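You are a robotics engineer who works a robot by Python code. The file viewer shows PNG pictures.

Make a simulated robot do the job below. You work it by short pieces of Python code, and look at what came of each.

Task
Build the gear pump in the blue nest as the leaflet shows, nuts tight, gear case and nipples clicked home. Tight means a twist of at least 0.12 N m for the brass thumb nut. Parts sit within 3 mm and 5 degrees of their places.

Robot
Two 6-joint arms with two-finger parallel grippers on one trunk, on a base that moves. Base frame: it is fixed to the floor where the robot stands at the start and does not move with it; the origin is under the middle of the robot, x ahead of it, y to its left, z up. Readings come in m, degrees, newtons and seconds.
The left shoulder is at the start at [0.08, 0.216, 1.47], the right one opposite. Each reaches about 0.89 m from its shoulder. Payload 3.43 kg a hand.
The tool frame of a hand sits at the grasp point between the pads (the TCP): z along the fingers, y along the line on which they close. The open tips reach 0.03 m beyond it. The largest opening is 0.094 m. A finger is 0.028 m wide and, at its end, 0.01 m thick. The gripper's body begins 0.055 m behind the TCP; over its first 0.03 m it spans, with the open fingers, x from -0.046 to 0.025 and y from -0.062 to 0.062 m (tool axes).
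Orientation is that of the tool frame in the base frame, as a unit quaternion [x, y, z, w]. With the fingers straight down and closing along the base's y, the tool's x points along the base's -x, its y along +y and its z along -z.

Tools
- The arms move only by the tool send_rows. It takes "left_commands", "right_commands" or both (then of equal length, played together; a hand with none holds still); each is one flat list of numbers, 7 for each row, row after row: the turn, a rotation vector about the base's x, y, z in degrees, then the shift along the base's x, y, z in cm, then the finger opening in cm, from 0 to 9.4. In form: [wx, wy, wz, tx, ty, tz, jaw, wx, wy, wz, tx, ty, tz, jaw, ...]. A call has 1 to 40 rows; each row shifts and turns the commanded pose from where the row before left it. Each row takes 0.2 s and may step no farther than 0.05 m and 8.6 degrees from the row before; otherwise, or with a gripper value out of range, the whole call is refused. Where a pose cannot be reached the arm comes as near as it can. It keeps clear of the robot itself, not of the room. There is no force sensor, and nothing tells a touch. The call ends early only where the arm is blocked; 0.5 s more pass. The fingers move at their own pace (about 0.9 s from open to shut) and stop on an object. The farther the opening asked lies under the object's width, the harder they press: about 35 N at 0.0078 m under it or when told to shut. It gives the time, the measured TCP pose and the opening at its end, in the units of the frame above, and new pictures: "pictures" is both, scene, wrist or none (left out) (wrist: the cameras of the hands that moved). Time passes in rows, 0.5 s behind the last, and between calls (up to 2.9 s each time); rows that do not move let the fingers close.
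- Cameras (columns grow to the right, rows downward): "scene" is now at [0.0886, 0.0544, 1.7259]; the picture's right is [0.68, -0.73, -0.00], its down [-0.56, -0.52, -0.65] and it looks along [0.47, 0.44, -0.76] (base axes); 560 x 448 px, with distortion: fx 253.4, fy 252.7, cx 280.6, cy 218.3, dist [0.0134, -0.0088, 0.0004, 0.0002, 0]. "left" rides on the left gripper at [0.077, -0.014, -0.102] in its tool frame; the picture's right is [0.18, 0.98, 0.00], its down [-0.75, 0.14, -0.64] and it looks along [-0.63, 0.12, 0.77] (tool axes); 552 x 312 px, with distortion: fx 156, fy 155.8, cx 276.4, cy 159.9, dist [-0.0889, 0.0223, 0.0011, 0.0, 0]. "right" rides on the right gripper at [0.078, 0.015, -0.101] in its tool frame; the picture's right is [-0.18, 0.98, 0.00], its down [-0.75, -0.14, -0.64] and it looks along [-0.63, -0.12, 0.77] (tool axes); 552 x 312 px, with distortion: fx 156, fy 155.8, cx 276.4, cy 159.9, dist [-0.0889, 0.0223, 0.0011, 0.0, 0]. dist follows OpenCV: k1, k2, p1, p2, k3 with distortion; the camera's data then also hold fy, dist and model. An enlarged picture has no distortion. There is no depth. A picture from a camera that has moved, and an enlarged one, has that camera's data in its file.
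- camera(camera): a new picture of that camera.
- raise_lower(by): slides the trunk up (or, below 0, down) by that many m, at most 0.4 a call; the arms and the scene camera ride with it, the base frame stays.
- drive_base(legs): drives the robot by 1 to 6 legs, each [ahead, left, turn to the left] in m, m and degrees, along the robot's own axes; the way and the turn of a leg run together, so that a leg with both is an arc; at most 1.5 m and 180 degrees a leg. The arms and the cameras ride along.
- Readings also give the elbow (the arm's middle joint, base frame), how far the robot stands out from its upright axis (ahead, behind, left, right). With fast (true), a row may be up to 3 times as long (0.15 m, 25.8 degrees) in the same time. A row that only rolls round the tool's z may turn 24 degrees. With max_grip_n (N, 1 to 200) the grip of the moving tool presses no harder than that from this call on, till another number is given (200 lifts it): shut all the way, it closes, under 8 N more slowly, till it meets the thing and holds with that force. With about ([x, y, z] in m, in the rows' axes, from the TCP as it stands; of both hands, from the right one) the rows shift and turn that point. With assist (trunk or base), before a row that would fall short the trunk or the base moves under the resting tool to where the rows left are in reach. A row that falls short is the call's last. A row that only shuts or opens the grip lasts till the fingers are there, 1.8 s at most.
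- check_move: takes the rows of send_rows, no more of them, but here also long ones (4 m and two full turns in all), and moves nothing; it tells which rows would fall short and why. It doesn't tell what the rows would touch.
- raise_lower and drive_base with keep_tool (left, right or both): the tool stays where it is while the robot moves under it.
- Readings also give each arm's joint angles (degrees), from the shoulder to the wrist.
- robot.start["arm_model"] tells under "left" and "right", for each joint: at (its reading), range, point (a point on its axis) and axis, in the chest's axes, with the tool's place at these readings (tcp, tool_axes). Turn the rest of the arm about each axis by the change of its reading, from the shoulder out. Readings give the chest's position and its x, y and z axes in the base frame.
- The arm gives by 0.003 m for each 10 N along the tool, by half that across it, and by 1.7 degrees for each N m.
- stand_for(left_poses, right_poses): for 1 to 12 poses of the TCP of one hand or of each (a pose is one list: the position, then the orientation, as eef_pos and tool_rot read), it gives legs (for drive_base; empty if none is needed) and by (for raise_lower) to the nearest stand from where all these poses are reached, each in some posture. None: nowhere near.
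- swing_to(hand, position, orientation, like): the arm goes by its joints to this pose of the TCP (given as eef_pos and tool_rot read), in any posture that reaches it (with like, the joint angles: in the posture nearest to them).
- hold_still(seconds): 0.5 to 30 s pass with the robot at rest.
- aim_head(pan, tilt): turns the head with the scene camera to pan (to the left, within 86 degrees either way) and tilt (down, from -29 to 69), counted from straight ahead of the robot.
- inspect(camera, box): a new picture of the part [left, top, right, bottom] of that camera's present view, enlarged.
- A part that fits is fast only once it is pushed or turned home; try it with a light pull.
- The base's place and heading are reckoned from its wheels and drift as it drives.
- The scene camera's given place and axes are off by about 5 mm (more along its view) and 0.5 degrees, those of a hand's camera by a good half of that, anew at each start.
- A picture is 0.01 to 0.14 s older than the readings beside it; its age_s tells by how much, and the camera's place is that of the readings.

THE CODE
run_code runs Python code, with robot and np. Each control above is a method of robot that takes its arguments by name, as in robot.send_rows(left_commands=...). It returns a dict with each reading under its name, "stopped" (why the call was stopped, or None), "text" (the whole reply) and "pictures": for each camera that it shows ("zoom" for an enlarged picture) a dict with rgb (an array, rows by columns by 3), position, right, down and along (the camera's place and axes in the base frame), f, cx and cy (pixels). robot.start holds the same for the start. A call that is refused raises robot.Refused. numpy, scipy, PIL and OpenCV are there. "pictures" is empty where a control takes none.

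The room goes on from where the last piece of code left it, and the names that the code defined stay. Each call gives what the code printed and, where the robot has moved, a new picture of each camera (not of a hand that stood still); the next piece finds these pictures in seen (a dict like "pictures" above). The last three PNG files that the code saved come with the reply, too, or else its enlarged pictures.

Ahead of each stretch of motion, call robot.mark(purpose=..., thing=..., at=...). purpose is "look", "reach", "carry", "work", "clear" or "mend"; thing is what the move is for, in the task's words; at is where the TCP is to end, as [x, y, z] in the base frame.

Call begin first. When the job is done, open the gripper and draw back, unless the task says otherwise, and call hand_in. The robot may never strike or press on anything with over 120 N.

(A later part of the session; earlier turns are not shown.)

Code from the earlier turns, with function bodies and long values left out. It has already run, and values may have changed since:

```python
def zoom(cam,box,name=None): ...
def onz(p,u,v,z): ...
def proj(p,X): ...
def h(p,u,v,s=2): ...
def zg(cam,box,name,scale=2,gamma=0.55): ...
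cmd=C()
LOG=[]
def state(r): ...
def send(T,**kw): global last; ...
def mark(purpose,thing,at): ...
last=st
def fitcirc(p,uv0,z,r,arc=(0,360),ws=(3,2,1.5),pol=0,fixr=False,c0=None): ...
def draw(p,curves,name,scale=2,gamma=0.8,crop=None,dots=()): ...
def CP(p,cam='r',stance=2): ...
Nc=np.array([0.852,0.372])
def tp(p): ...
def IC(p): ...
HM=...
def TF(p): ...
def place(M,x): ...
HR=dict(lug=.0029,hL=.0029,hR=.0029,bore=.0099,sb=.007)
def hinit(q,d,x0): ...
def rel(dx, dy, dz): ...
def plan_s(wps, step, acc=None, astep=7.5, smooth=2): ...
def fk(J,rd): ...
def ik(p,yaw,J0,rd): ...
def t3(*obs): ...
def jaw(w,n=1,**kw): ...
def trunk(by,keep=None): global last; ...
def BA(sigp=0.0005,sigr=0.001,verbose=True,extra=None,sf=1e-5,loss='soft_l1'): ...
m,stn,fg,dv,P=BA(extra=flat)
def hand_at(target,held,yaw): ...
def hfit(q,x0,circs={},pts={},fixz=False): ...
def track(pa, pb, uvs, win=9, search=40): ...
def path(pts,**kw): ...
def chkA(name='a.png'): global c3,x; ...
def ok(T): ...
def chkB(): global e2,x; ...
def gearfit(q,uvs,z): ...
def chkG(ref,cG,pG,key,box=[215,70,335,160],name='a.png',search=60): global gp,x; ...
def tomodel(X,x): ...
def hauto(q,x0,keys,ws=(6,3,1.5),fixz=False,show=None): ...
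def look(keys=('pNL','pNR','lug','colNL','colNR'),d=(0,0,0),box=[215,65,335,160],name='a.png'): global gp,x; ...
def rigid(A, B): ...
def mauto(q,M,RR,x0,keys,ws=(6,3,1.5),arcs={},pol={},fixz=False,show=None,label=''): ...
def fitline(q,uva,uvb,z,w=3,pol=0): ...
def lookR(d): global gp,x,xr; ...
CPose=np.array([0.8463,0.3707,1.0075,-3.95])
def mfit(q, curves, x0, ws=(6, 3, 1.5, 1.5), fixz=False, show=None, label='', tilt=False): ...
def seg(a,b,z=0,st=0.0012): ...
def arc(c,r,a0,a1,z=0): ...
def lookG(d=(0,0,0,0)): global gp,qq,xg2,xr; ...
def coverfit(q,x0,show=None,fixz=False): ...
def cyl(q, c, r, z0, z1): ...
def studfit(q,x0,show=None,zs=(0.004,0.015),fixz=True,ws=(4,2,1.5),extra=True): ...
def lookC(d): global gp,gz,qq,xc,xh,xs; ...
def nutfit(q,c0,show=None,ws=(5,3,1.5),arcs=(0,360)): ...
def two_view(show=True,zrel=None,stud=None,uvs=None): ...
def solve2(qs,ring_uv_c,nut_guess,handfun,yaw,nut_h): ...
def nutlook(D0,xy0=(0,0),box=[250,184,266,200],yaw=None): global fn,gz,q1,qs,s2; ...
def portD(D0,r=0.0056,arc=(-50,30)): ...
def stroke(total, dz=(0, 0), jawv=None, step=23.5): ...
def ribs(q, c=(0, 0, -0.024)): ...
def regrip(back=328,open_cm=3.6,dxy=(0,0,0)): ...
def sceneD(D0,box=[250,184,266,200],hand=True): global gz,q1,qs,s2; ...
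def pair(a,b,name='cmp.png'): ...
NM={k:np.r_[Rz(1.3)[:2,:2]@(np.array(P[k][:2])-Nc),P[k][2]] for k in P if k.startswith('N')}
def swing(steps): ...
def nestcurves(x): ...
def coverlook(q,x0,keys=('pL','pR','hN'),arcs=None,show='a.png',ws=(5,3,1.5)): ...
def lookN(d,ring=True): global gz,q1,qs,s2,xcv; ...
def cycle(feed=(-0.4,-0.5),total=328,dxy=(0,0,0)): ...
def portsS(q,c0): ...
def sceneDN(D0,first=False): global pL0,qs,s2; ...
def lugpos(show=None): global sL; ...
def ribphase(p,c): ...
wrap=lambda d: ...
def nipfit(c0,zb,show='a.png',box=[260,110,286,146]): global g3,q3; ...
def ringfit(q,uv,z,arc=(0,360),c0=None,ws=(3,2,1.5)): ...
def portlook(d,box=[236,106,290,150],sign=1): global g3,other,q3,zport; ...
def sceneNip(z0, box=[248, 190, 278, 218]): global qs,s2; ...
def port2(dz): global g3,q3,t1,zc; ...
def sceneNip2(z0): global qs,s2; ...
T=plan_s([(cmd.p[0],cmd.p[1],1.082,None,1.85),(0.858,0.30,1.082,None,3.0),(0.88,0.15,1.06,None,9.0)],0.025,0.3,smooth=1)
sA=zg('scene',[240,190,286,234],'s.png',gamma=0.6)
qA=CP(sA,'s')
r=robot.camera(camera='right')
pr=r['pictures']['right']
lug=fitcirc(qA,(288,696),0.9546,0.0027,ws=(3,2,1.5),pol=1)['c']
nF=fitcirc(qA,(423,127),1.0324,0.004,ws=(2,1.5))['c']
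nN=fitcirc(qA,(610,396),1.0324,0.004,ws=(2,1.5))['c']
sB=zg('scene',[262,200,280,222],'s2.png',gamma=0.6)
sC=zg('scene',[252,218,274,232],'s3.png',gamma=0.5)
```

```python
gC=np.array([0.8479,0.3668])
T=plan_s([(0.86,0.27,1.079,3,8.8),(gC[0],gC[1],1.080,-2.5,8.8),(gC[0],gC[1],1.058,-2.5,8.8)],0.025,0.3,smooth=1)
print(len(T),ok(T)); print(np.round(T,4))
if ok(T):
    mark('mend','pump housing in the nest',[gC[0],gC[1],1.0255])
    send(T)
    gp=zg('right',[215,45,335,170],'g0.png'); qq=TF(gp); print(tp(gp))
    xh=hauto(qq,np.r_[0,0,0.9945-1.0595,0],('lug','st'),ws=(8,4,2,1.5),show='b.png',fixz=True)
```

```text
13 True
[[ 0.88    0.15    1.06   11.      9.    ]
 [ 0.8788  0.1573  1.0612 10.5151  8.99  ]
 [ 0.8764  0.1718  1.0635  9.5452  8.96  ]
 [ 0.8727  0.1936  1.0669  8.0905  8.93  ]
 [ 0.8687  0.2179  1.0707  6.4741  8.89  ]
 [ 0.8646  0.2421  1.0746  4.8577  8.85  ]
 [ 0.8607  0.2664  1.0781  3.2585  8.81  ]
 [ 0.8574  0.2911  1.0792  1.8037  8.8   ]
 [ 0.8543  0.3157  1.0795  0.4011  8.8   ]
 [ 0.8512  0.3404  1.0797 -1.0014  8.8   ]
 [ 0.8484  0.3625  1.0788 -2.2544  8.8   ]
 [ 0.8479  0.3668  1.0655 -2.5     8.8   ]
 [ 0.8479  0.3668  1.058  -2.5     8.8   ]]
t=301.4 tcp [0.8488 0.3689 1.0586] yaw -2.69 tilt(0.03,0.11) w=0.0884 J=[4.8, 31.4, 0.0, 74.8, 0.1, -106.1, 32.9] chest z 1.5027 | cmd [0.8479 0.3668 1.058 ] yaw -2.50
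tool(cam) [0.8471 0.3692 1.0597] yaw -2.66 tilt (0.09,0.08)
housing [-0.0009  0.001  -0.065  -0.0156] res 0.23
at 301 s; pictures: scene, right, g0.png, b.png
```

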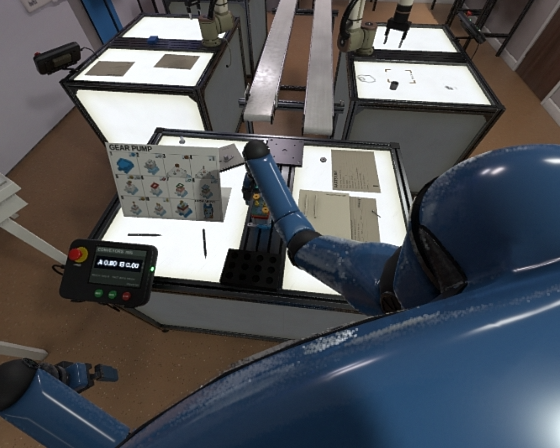

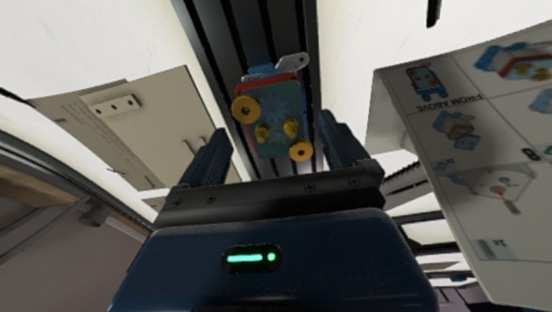

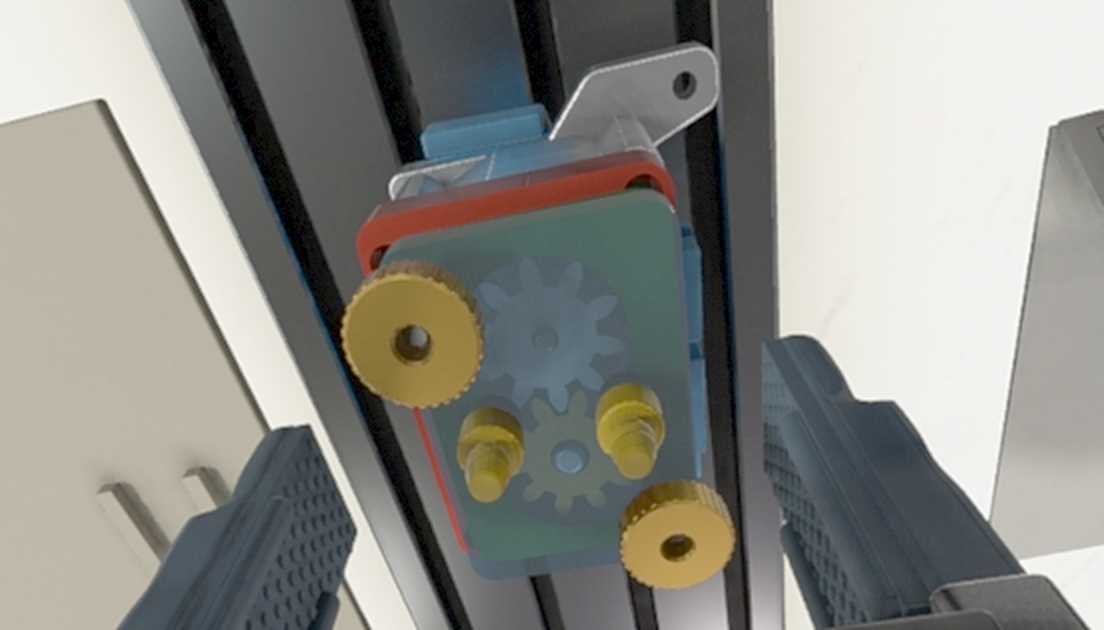

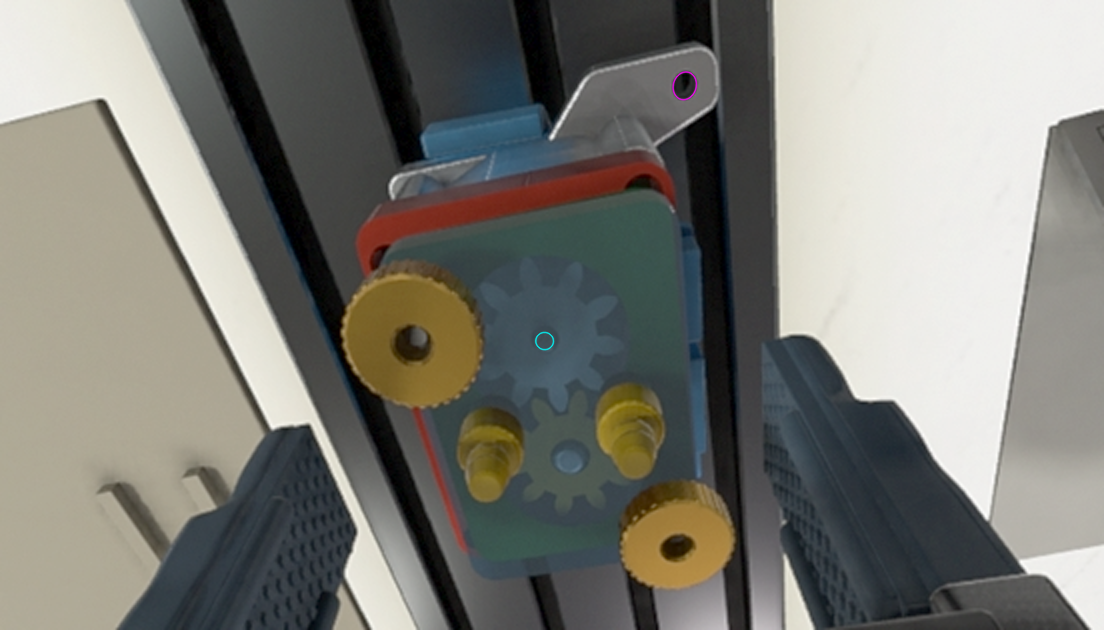

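```python
print(cmd.p,cmd.yaw,cmd.jaw)
print(xh)
print({k:(v if k not in('pictures','text') else '..') for k,v in last.items()})
r=robot.camera(camera='right')
from PIL import Image
Image.fromarray(r['pictures']['right']['rgb']).resize((1104,624)).save('now.png')
```

```text
[0.8479 0.3668 1.058 ] -2.5 8.8
[-0.0009  0.001  -0.065  -0.0156]
{'stopped': None, 'text': '..', 'time_s': 301.4, 'left_eef_pos': [-0.0556, 0.7574, 1.0325], 'left_tool_rot': [-0.498, 0.867, 0.001, 0.0], 'left_gripper_width': 0.0939, 'left_joint angles': [28.9, -8.1, 0.0, 122.9, 0.0, -114.8, -28.9], 'left_elbow': [-0.0636, 0.4547, 1.1368], 'right_eef_pos': [0.617, 0.6898, 1.0586], 'right_tool_rot': [-0.191, 0.982, 0.001, 0.0], 'right_gripper_width': 0.0884, 'right_joint angles': [4.8, 31.4, 0.0, 74.8, 0.1, -106.1, 32.9], 'right_elbow': [0.433, 0.4338, 1.2141], "right joints allow a turn about the tool's z of": [140.0, -200.0], 'trunk travel left (down, up)': [-0.835, 0.005], 'robot x, y, heading': [0.082, 0.2926, 59.9], 'stands out': [0.663, 0.405, 0.417, 0.357], 'chest position': [0.0832, 0.2906, 1.5027], 'chest axes': [[0.5052, 0.863, -0.0001], [-0.863, 0.5052, 0.0002], [0.0002, 0.0, 1.0]], 'head pan, tilt': [-30.0, 55.1], 'pictures': '..'}
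at 301 s; pictures: now.png
```

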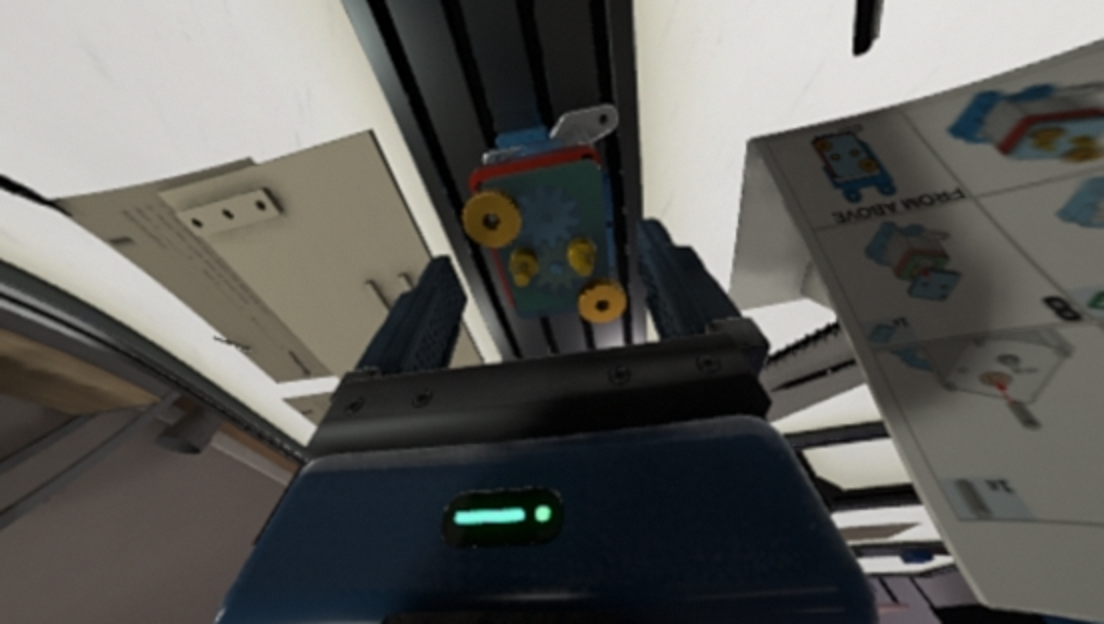

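```python
tgt=rel(-0.0008,0.0008,0); tgt[2]=1.026
mark('mend','pump housing in the nest',tgt)
T=plan_s([(tgt[0],tgt[1],1.045,None,None),(tgt[0],tgt[1],1.026,None,8.0)],0.012)
print(np.round(T,4))
if ok(T): r=send(T)
p=zg('right',[190,20,370,200],'a.png',scale=2)
q=zg('scene',[220,160,310,250],'b.png',scale=2)
```

```text
[[ 0.8479  0.3668  1.058  -2.5     8.8   ]
 [ 0.8477  0.367   1.0553 -2.5     8.8   ]
 [ 0.8474  0.3673  1.05   -2.5     8.8   ]
 [ 0.8472  0.3676  1.042  -2.5     8.66  ]
 [ 0.8471  0.3676  1.034  -2.5     8.34  ]
 [ 0.8471  0.3676  1.0287 -2.5     8.11  ]
 [ 0.8471  0.3676  1.026  -2.5     8.    ]]
t=303.7 tcp [0.8482 0.3695 1.026 ] yaw -2.69 tilt(-0.11,0.03) w=0.0801 J=[4.8, 30.7, 0.0, 70.0, 0.1, -100.7, 32.9] chest z 1.5027 | cmd [0.8471 0.3676 1.026 ] yaw -2.50
at 304 s; pictures: scene, right, a.png, b.png
```

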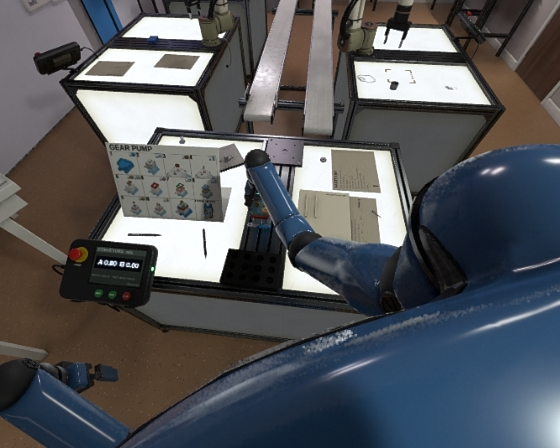

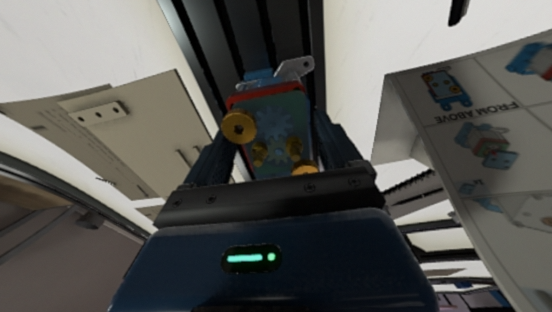

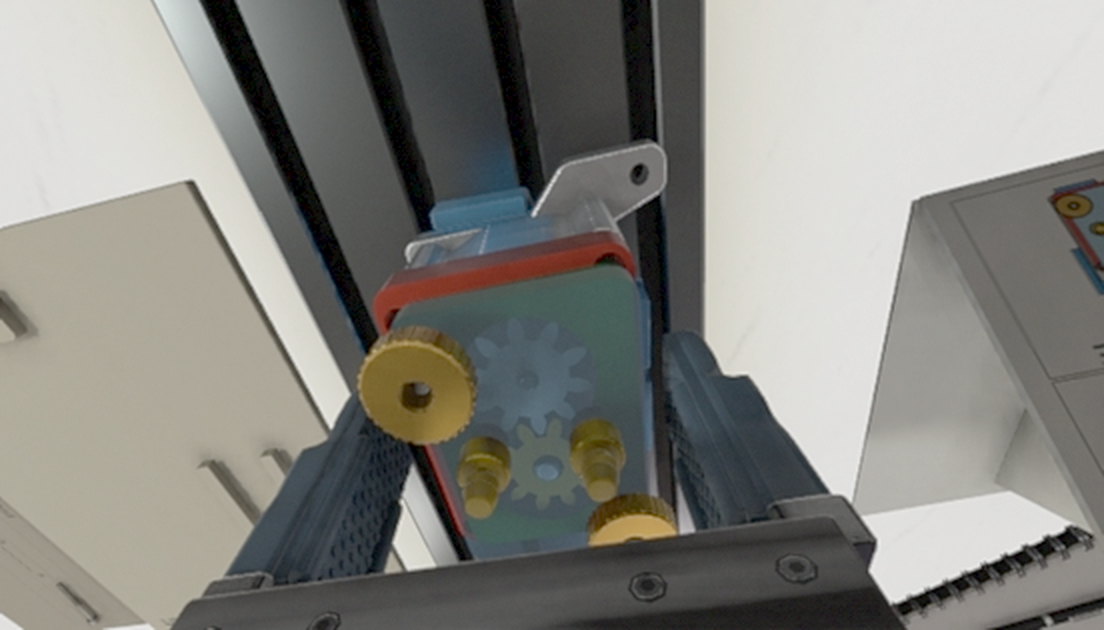

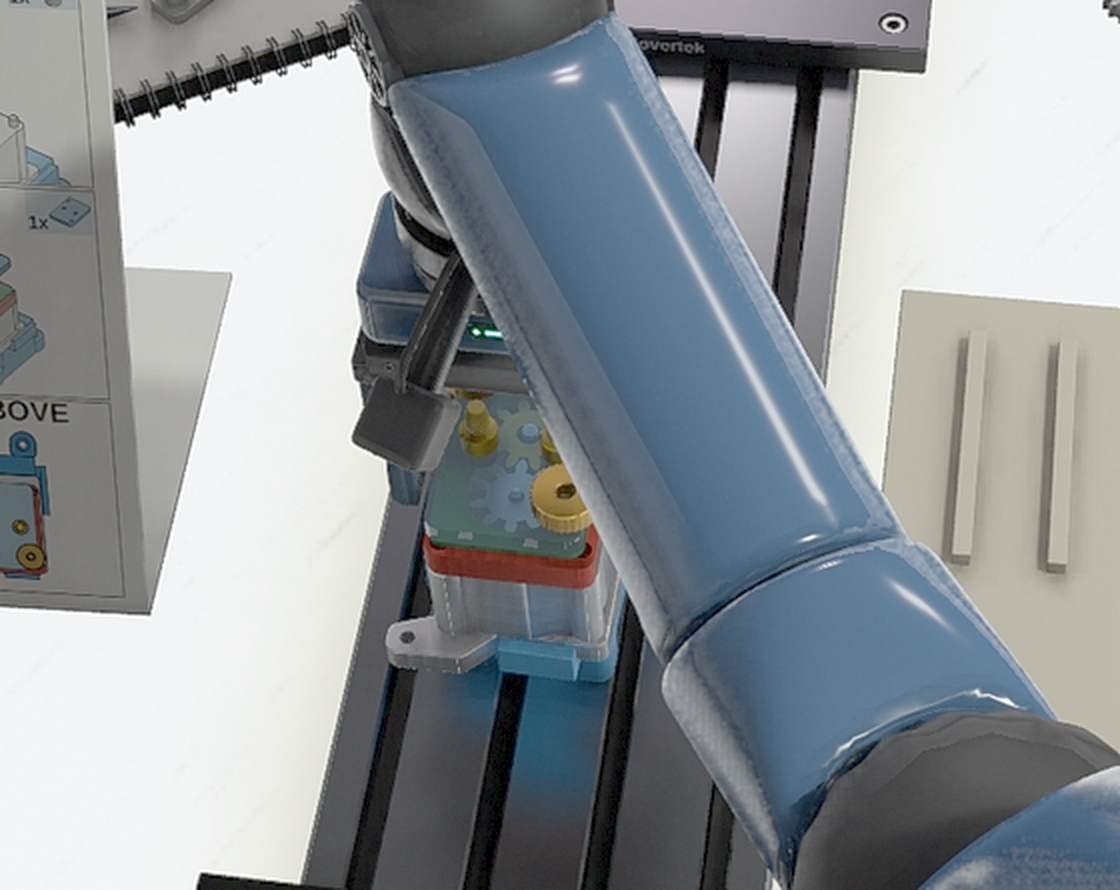

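```python
print(NM, Nc)
for r_,c_ in LOG[-4:]: print(state(r_)[:80], c_)
```

```text
{'NblkFL': array([0.0617, 0.0144, 0.9504]), 'NblkNL': array([0.0461, 0.0152, 0.9497]), 'NblkNLb': array([0.0464, 0.0153, 0.9442]), 'NblkNR': array([ 0.0444, -0.0336,  0.9499]), 'NblkNRb': array([ 0.0443, -0.0332,  0.9445]), 'NfLI': array([-0.0497,  0.0051,  0.9552]), 'NfLO': array([-0.0539,  0.0051,  0.9549]), 'NfLOb': array([-0.0543,  0.0051,  0.9399]), 'NfRI': array([-0.0505, -0.0244,  0.9551]), 'NfRO': array([-0.055 , -0.0243,  0.9549]), 'NfROb': array([-0.0555, -0.0242,  0.9397]), 'NfloorFL': array([0.0623, 0.0377, 0.9448]), 'NfloorNL': array([-0.0186,  0.0407,  0.944 ]), 'NfloorR': array([-0.0074, -0.0314,  0.9437]), 'NhL': array([-0.0166,  0.0261,  0.9161]), 'NhR': array([-0.0184, -0.0224,  0.9159]), 'Nl1FI': array([0.0087, 0.0348, 0.9561]), 'Nl1FO': array([0.0088, 0.0396, 0.9561]), 'Nl1NI': array([-0.0169,  0.0359,  0.9565]), 'Nl1NIb': array([-0.017 ,  0.0359,  0.945 ]), 'Nl1NO': array([-0.0162,  0.0406,  0.956 ]), 'Nl2FI': array([0.0442, 0.0331, 0.9585]), 'Nl2FO': array([0.0444, 0.0379, 0.9584]), 'Nl2NI': array([0.0133, 0.0348, 0.9582]), 'Nl2NO': array([0.0138, 0.0393, 0.9579]), 'NrFI': array([ 0.0515, -0.0382,  0.9533]), 'NrFO': array([ 0.0519, -0.0426,  0.9529]), 'NrNI': array([ 0.007 , -0.0366,  0.9531]), 'NrNO': array([ 0.0068, -0.0406,  0.953 ])} [0.852 0.372]
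t=295.8 tcp [0.85   0.3573 1.0537] yaw 10.68 tilt(-0.13,-0.10) w=0.0183 J=[5.9,  [ 0.849   0.3552  1.0513 11.      1.85  ]
t=298.6 tcp [0.8786 0.1516 1.0615] yaw 10.94 tilt(-0.25,-0.20) w=0.0903 J=[28.9, [ 0.88  0.15  1.06 11.    9.  ]
t=301.4 tcp [0.8488 0.3689 1.0586] yaw -2.69 tilt(0.03,0.11) w=0.0884 J=[4.8, 31 [ 0.8479  0.3668  1.058  -2.5     8.8   ]
t=303.7 tcp [0.8482 0.3695 1.026 ] yaw -2.69 tilt(-0.11,0.03) w=0.0801 J=[4.8, 3 [ 0.8471  0.3676  1.026  -2.5     8.    ]
at 304 s; pictures: none, as the robot has not moved
```

```python
p=zoom('right',[215,40,335,160]); q=TF(p); print(tp(p))
print(HM.keys(),HM['lug'],HM['st'],HR)
x=hauto(q,[0,0,-0.0325,0],('lug','st'),show='a.png')
print(np.round(x*[1000,1000,1000,1],2))
q2=CP(p,'r'); x2=hauto(q2,[0.848,0.369,0.994,-2.7],('lug','st'))
```

```text
tool(cam) [0.848  0.3679 1.0264] yaw -2.64 tilt (-0.09,0.04)
dict_keys(['pNL', 'pNR', 'pFR', 'bore', 'sb', 'st', 'hL', 'hR', 'lug', 'cFL', 'colNL', 'colNR', 'shaft']) [-0.0456  0.042  -0.0399] [-0.0125  0.0019  0.0146] {'lug': np.float64(0.002739273571168628), 'hL': 0.0029, 'hR': 0.0029, 'bore': 0.00995, 'sb': 0.007, 'pNL': np.float64(0.002223983850260983), 'pNR': np.float64(0.0026214768837408693), 'pFR': 0.0025, 'colNL': np.float64(0.006212108805360996), 'colNR': np.float64(0.006151684223037991), 'st': np.float64(0.0018961351445189653), 'shaft': 0.003}
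housing [-0.0008  0.0005 -0.0308 -0.2865] res 0.00
[ -0.79   0.48 -30.85  -0.29]
housing [ 0.8472  0.3685  0.9957 -2.9111] res 0.00
at 304 s; pictures: a.png
```

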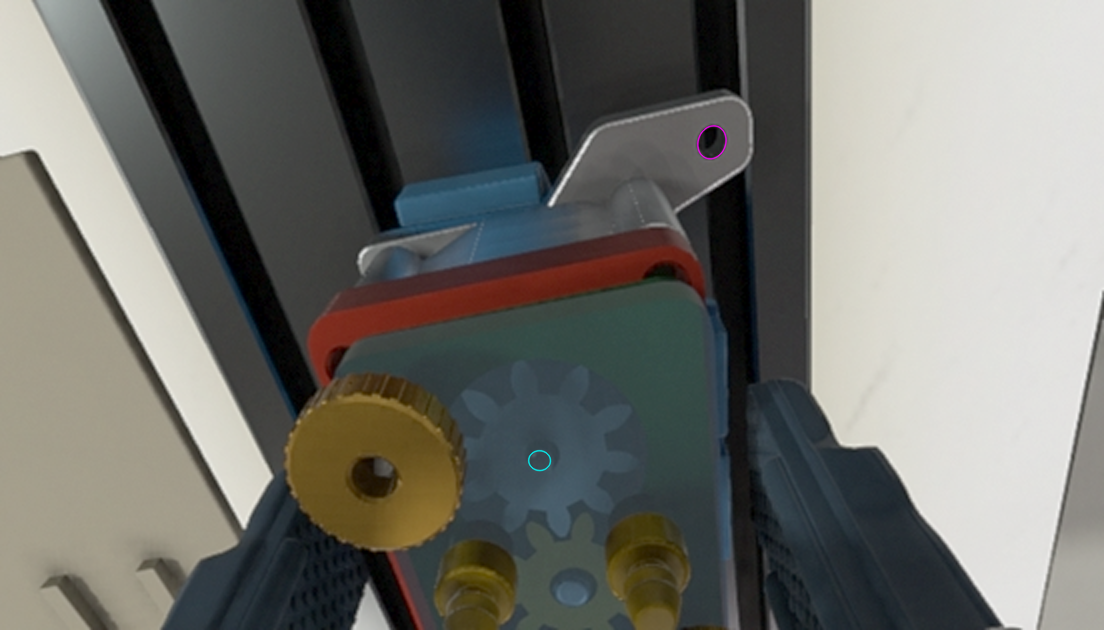

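```python
p0=zoom('right',[215,40,335,160])
r=jaw(0.0)
p1=zg('right',[215,40,335,160],'a.png',scale=2); print(tp(p1))
x=hauto(TF(p1),[-0.0008,0.0005,-0.0308,-0.29],('lug','st'))
s1=zg('scene',[240,190,286,234],'b.png',scale=2)
```

```text
t=304.9 tcp [0.8474 0.3686 1.026 ] yaw -2.80 tilt(-0.14,-0.08) w=0.0636 J=[4.8, 30.9, 0.0, 69.7, 0.0, -100.8, 32.9] chest z 1.5014 | cmd [0.8471 0.3676 1.026 ] yaw -2.50
tool(cam) [0.8477 0.3675 1.0258] yaw -2.57 tilt (-0.20,-0.13)
housing [ 0.0003  0.0008 -0.034   0.9637] res 0.00
at 305 s; pictures: scene, right, a.png, b.png
```

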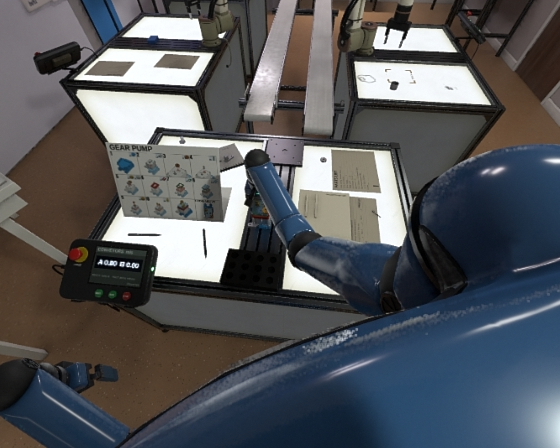

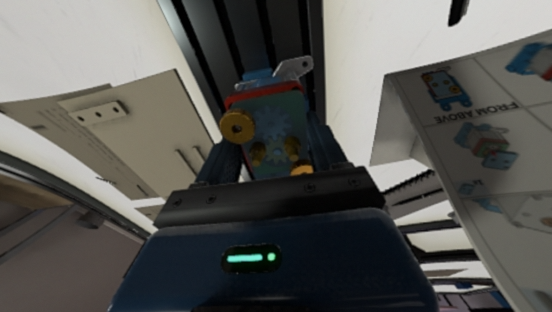

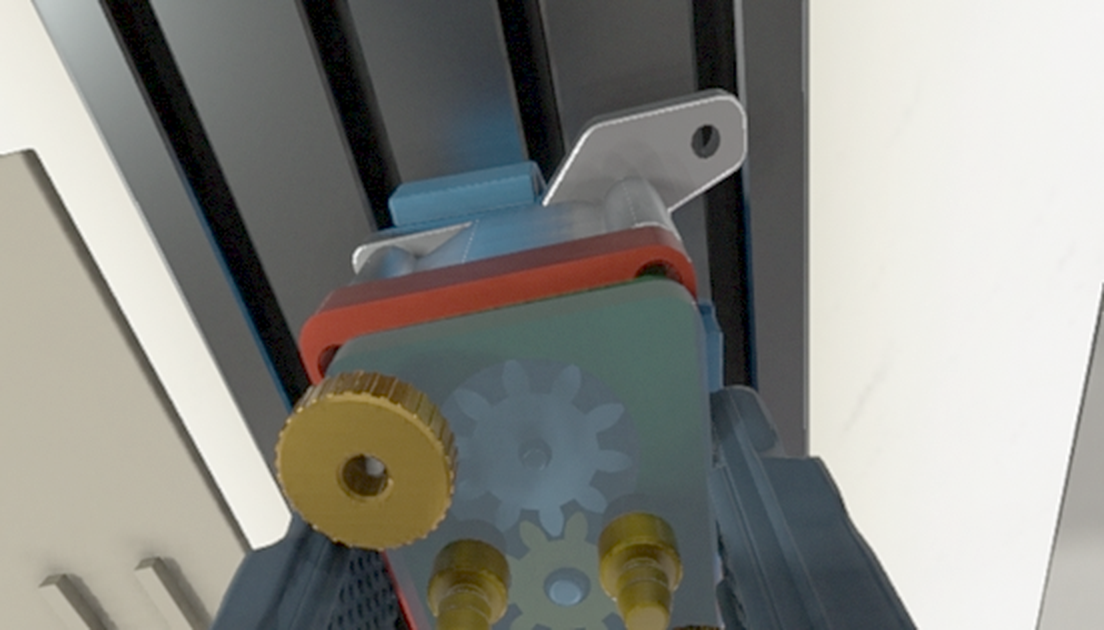

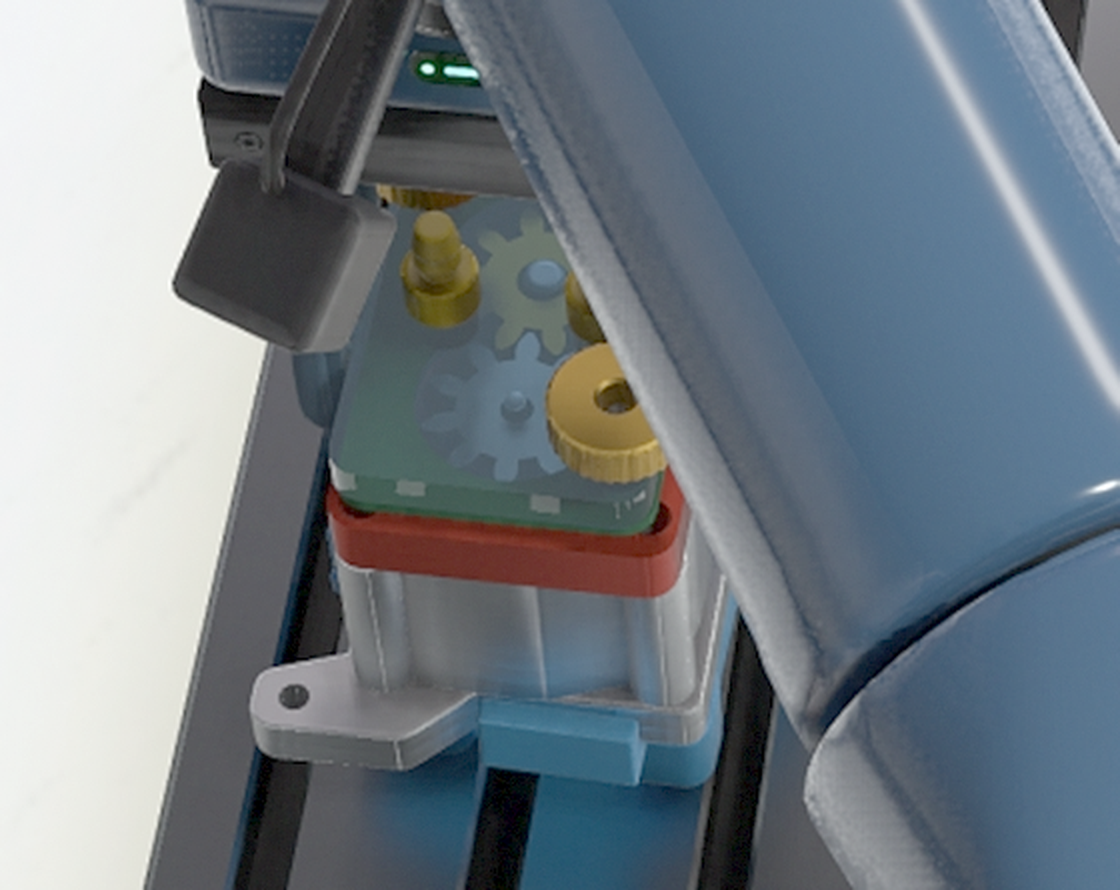

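```python
r=path([(0,0,1.5),(0,0,3.0),(0,0.4,3.2,-0.8),(0,0.85,3.2,-1.6),(0,1.25,3.2,-2.4)])
p2=zg('right',[215,40,335,160],'a.png',scale=2); print(tp(p2))
s2=zg('scene',[240,190,286,234],'b.png',scale=2)
```

```text
t=306.1 tcp [0.8488 0.3698 1.0272] yaw -4.78 tilt(-0.17,-0.19) w=0.0636 J=[4.5, 30.7, 0.0, 70.1, -0.2, -100.9, 35.2] chest z 1.5028 | cmd [0.8472 0.3689 1.0292] yaw -4.90
tool(cam) [0.8468 0.3691 1.0266] yaw -4.79 tilt (-0.05,-0.21)
at 306 s; pictures: scene, a.png, b.png
```

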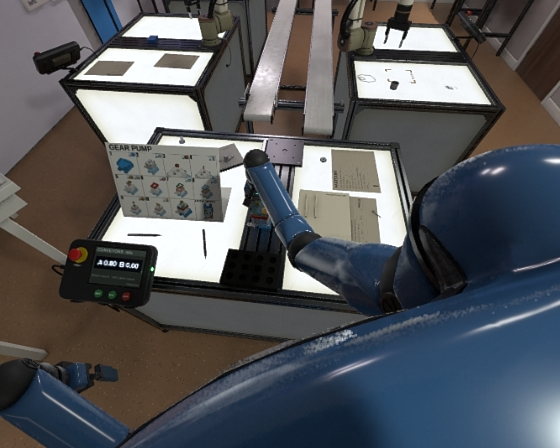

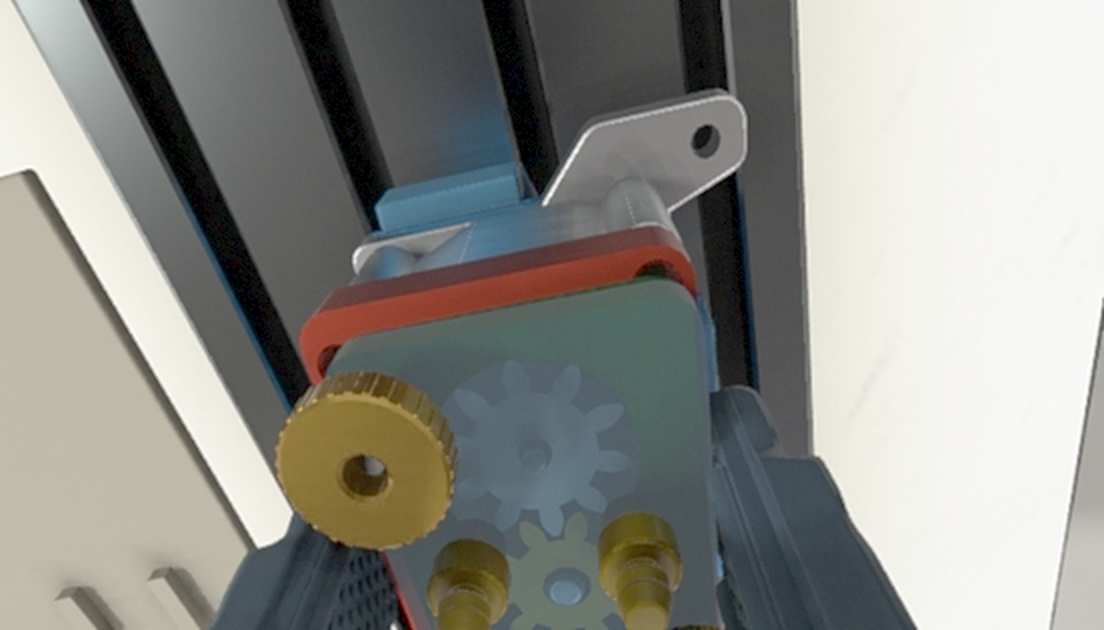

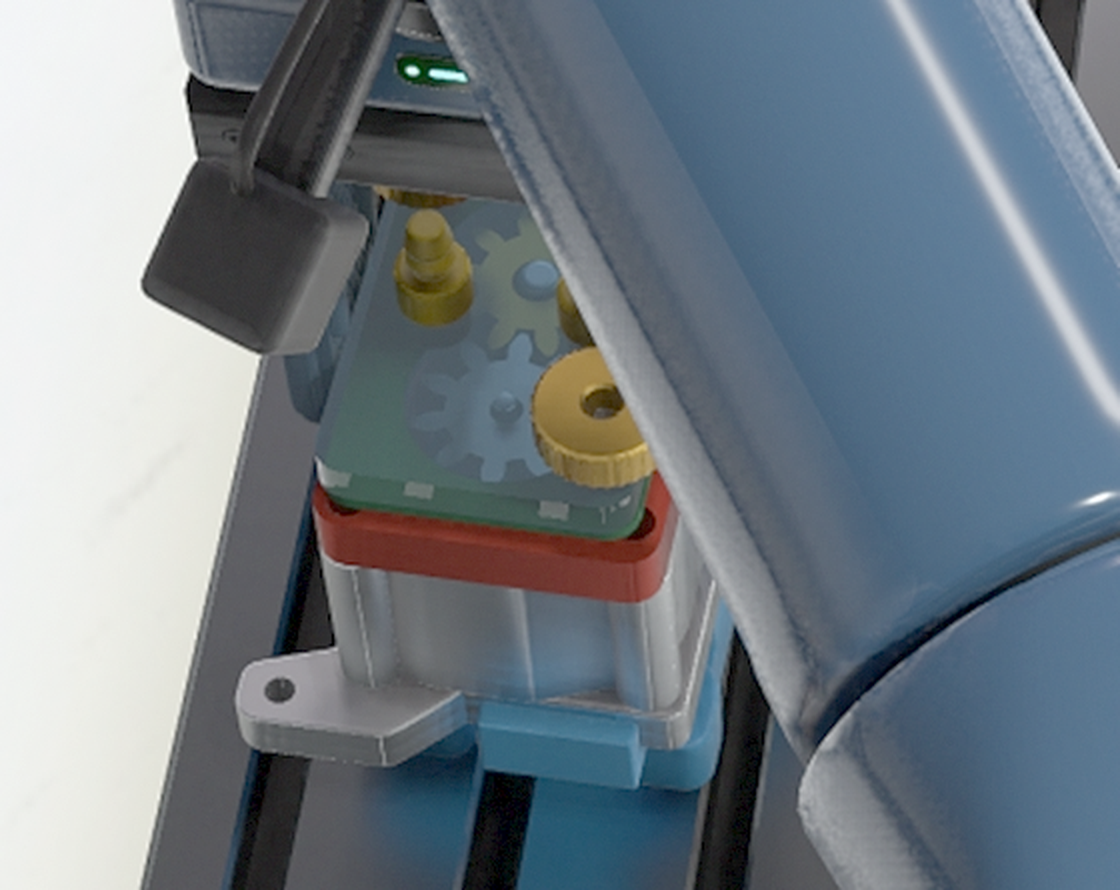

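```python
q=CP(p2,'r')
print('tab outer top',fitline(q,(392,203),(510,180),0.955))
print('tab outer bottom',fitline(q,(392,189),(510,168),0.940))
print('case top',fitline(q,(345,305),(640,249),1.0045))
print('case bottom',fitline(q,(350,283),(640,229),0.9945))
q1=CP(p1,'r')
print('before')
print('tab outer top',fitline(q1,(402,199),(525,176),0.955))
print('tab outer bottom',fitline(q1,(405,185),(525,163),0.940))
print('case top',fitline(q1,(345,305),(640,249),1.0045))
print('case bottom',fitline(q1,(350,283),(640,229),0.9945))
x2=hauto(q,[0.8472,0.369,0.9955,-4.9],('lug','st'),fixz=True,show='a.png')
```

```text
tab outer top (array([[0.7973, 0.3507, 0.955 ],
       [0.7992, 0.3754, 0.955 ]]), np.float64(85.64450849835964), 0.09266530193267014)
tab outer bottom (array([[0.7969, 0.3482, 0.94  ],
       [0.7991, 0.3746, 0.94  ]]), np.float64(85.21864836851476), 0.06705564780025541)
case top (array([[0.8023, 0.3494, 1.0045],
       [0.8063, 0.3966, 1.0045]]), np.float64(85.1231547612173), 0.07321185650430143)
case bottom (array([[0.8017, 0.3484, 0.9945],
       [0.8059, 0.3975, 0.9945]]), np.float64(85.15508236484523), 0.08388700577768143)
before
tab outer top (array([[0.7983, 0.3497, 0.955 ],
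       [0.8003, 0.3751, 0.955 ]]), np.float64(85.61702794569682), 0.10376543522713752)
tab outer bottom (array([[0.798 , 0.348 , 0.94  ],
       [0.8003, 0.3746, 0.94  ]]), np.float64(85.2070874885166), 0.08789784930643291)
case top (array([[0.8038, 0.3464, 1.0045],
       [0.806 , 0.3934, 1.0045]]), np.float64(87.33826092764926), 0.044653061204545416)
case bottom (array([[0.8033, 0.3453, 0.9945],
       [0.8055, 0.3943, 0.9945]]), np.float64(87.34638270800058), 0.05400871001899093)
housing [ 0.8457  0.3686  0.9955 -4.8836] res 0.38
at 306 s; pictures: a.png
```

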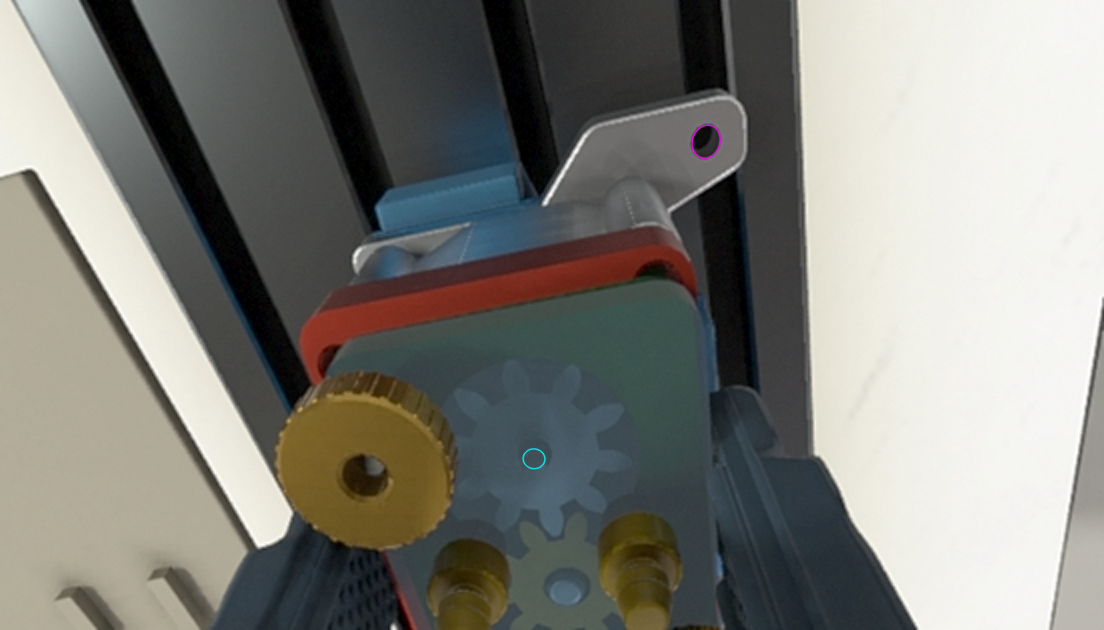

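```python
r=path([(0,0,-1.8),(0,0,-3.8)])
p3=zoom('right',[215,40,335,160]); print(tp(p3))
mark('clear','gear pump',(0.88,0.15,1.085))
r=jaw(8.4)
p4=zg('right',[215,40,335,160],'a.png',scale=2); print(tp(p4))
s4=zg('scene',[240,190,286,234],'b.png',scale=2)
```

```text
t=306.8 tcp [0.8488 0.3698 1.0272] yaw -4.89 tilt(-0.14,-0.08) w=0.0636 J=[4.6, 30.9, 0.0, 69.7, -0.1, -100.6, 35.2] chest z 1.5022 | cmd [0.8472 0.3689 1.0254] yaw -4.90
tool(cam) [0.8467 0.369  1.0265] yaw -4.84 tilt (-0.08,-0.15)
t=307.8 tcp [0.8482 0.3705 1.026 ] yaw -4.89 tilt(-0.25,-0.05) w=0.0844 J=[4.6, 30.8, 0.0, 69.8, -0.1, -100.6, 35.3] chest z 1.5022 | cmd [0.8472 0.3689 1.0254] yaw -4.90
tool(cam) [0.8467 0.3699 1.0254] yaw -4.83 tilt (-0.01,-0.10)
at 308 s; pictures: scene, right, a.png, b.png
```

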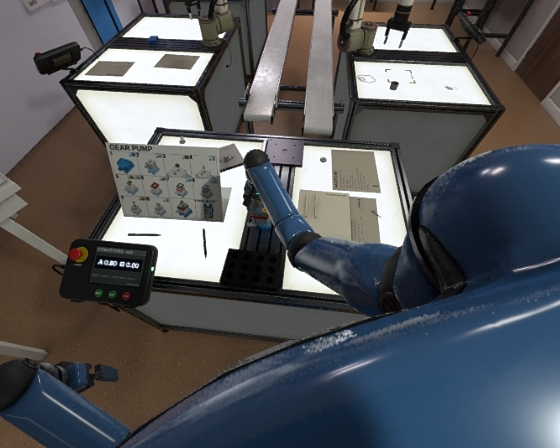

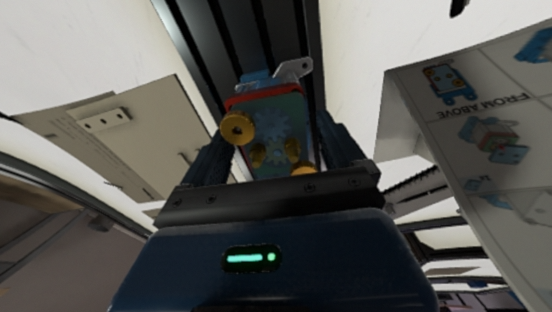

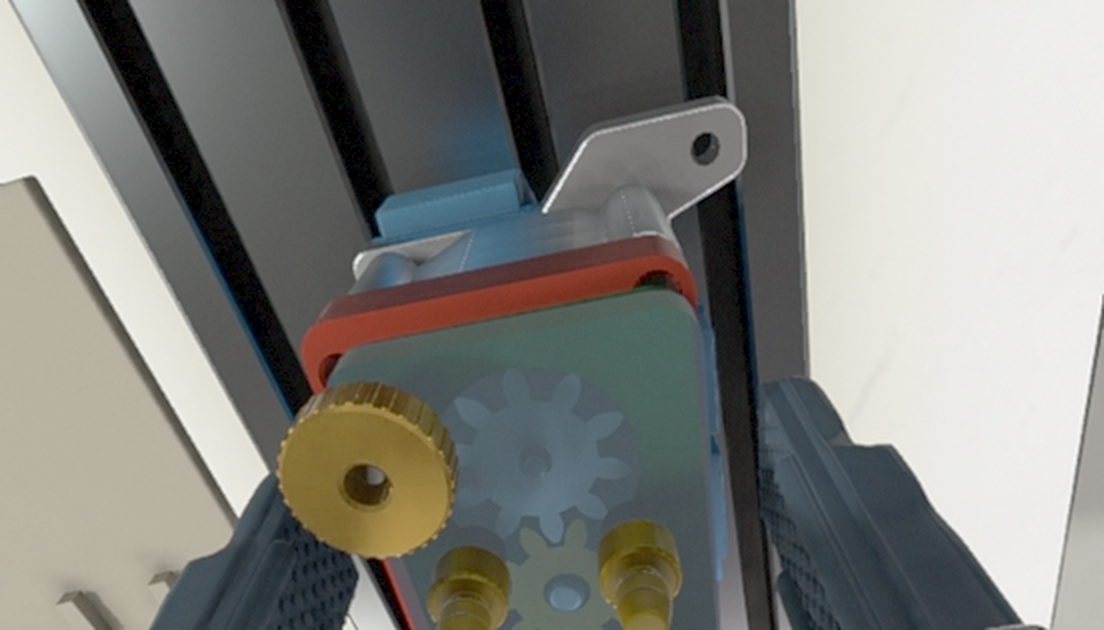

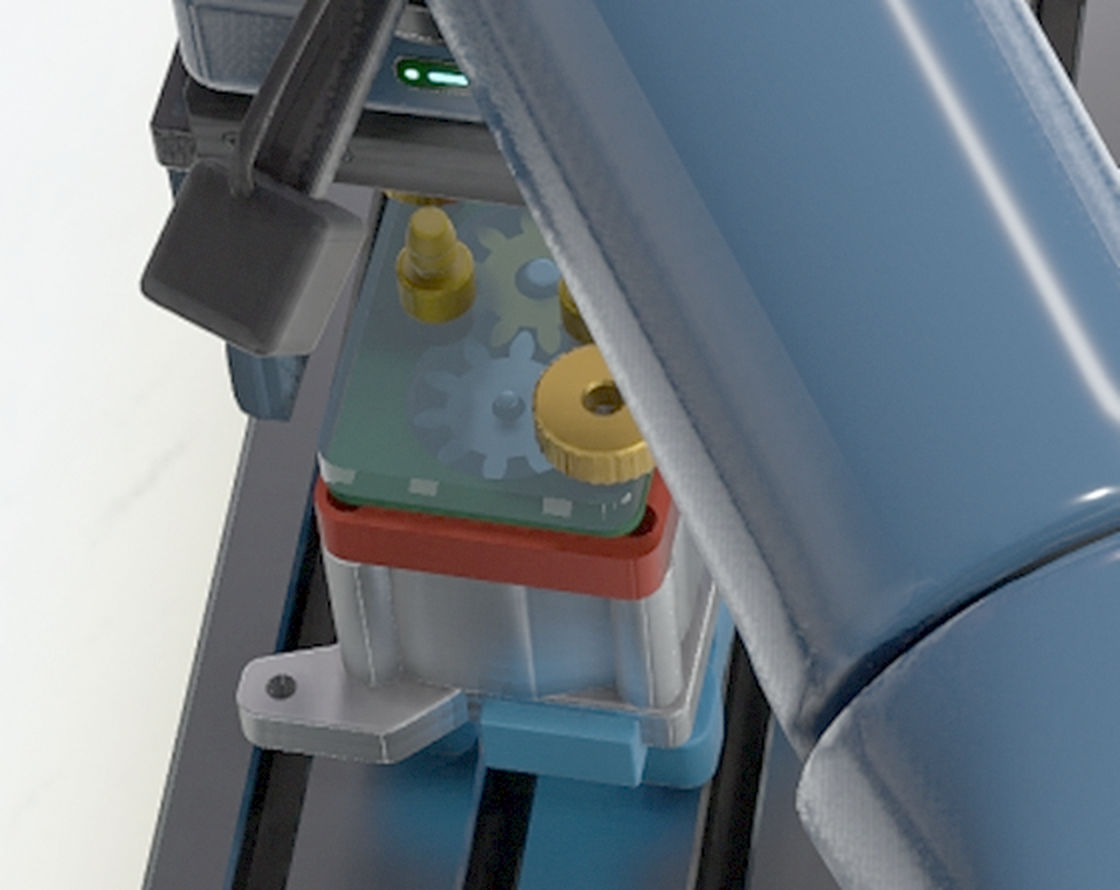

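```python
c=cmd.p.copy()
T=plan_s([(c[0],c[1],1.090,None,9.0),(c[0]+0.002,c[1]-0.02,1.10,None,None),(0.88,0.15,1.10,None,None)],0.035)
print(np.round(T,4))
assert all((np.hypot(t[0]-c[0],t[1]-c[1])<0.002) or t[2]>1.080 for t in T)
if ok(T): r=send(T)
s5=zg('scene',[240,186,290,234],'b.png',scale=2)
```

```text
[[ 0.8472  0.3689  1.0254 -4.9     8.4   ]
 [ 0.8472  0.3689  1.0354 -4.9     8.49  ]
 [ 0.8472  0.3689  1.0553 -4.9     8.68  ]
 [ 0.8473  0.3681  1.0852 -4.9     8.95  ]
 [ 0.8505  0.3406  1.1    -4.9     9.    ]
 [ 0.8556  0.3077  1.1    -4.9     9.    ]
 [ 0.8607  0.2749  1.1    -4.9     9.    ]
 [ 0.8657  0.242   1.1    -4.9     9.    ]
 [ 0.8708  0.2091  1.1    -4.9     9.    ]
 [ 0.8754  0.1796  1.1    -4.9     9.    ]
 [ 0.8785  0.1599  1.1    -4.9     9.    ]
 [ 0.88    0.15    1.1    -4.9     9.    ]]
right hand would fall short: row 7, 9 (row 7: joint 5 at its end (1 is at the shoulder); short by 0.034 m and 0.0 degrees; no clear posture reaches the last pose from here; it does with the base 0.0 m ahead and 0.1 to the left; it does with the tool turned by [14.0, 5.0, 0.0] degrees about the base axes; with assist the robot looks for a place from which the rows are in reach)
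at 308 s; pictures: scene, b.png
```

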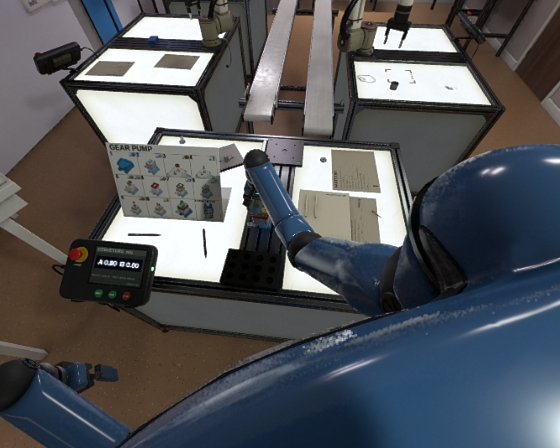

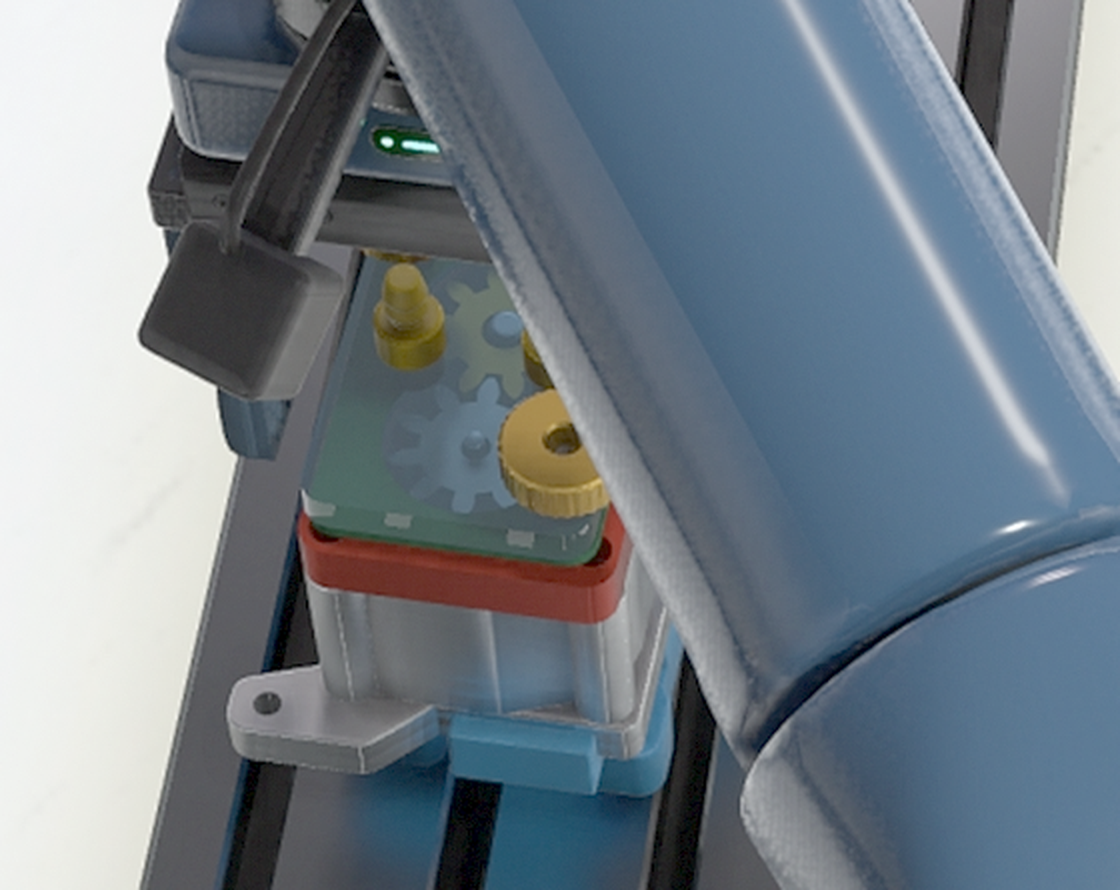

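```python
c=cmd.p.copy()
mark('clear','gear pump',(0.88,0.15,1.06))
T=plan_s([(c[0],c[1],1.082,None,9.0),(c[0]+0.002,c[1]-0.02,1.087,None,None),(0.862,0.265,1.085,None,None),(0.88,0.15,1.06,None,None)],0.03)
print(np.round(T,4))
good=all((np.hypot(t[0]-c[0],t[1]-c[1])<0.002) or t[2]>1.080 or t[1]<0.27 for t in T)
print(good)
if good and ok(T): r=send(T)
s5=zg('scene',[240,186,290,234],'b.png',scale=2)
```

```text
[[ 0.8472  0.3689  1.0254 -4.9     8.4   ]
 [ 0.8472  0.3689  1.0341 -4.9     8.49  ]
 [ 0.8472  0.3689  1.0515 -4.9     8.68  ]
 [ 0.8473  0.3681  1.0775 -4.9     8.95  ]
 [ 0.8502  0.3424  1.0868 -4.9     9.    ]
 [ 0.8546  0.3137  1.0862 -4.9     9.    ]
 [ 0.8589  0.2851  1.0853 -4.9     9.    ]
 [ 0.8633  0.2566  1.0824 -4.9     9.    ]
 [ 0.8677  0.2284  1.077  -4.9     9.    ]
 [ 0.8721  0.2004  1.071  -4.9     9.    ]
 [ 0.8761  0.1752  1.0655 -4.9     9.    ]
 [ 0.8787  0.1584  1.0618 -4.9     9.    ]
 [ 0.88    0.15    1.06   -4.9     9.    ]]
True
t=310.7 tcp [0.88   0.1513 1.0598] yaw -4.89 tilt(-0.25,-0.05) w=0.0892 J=[28.8, 25.1, 0.0, 85.4, -0.1, -110.5, 11.0] chest z 1.5022 | cmd [0.88 0.15 1.06] yaw -4.90
at 311 s; pictures: scene, right, b.png
```

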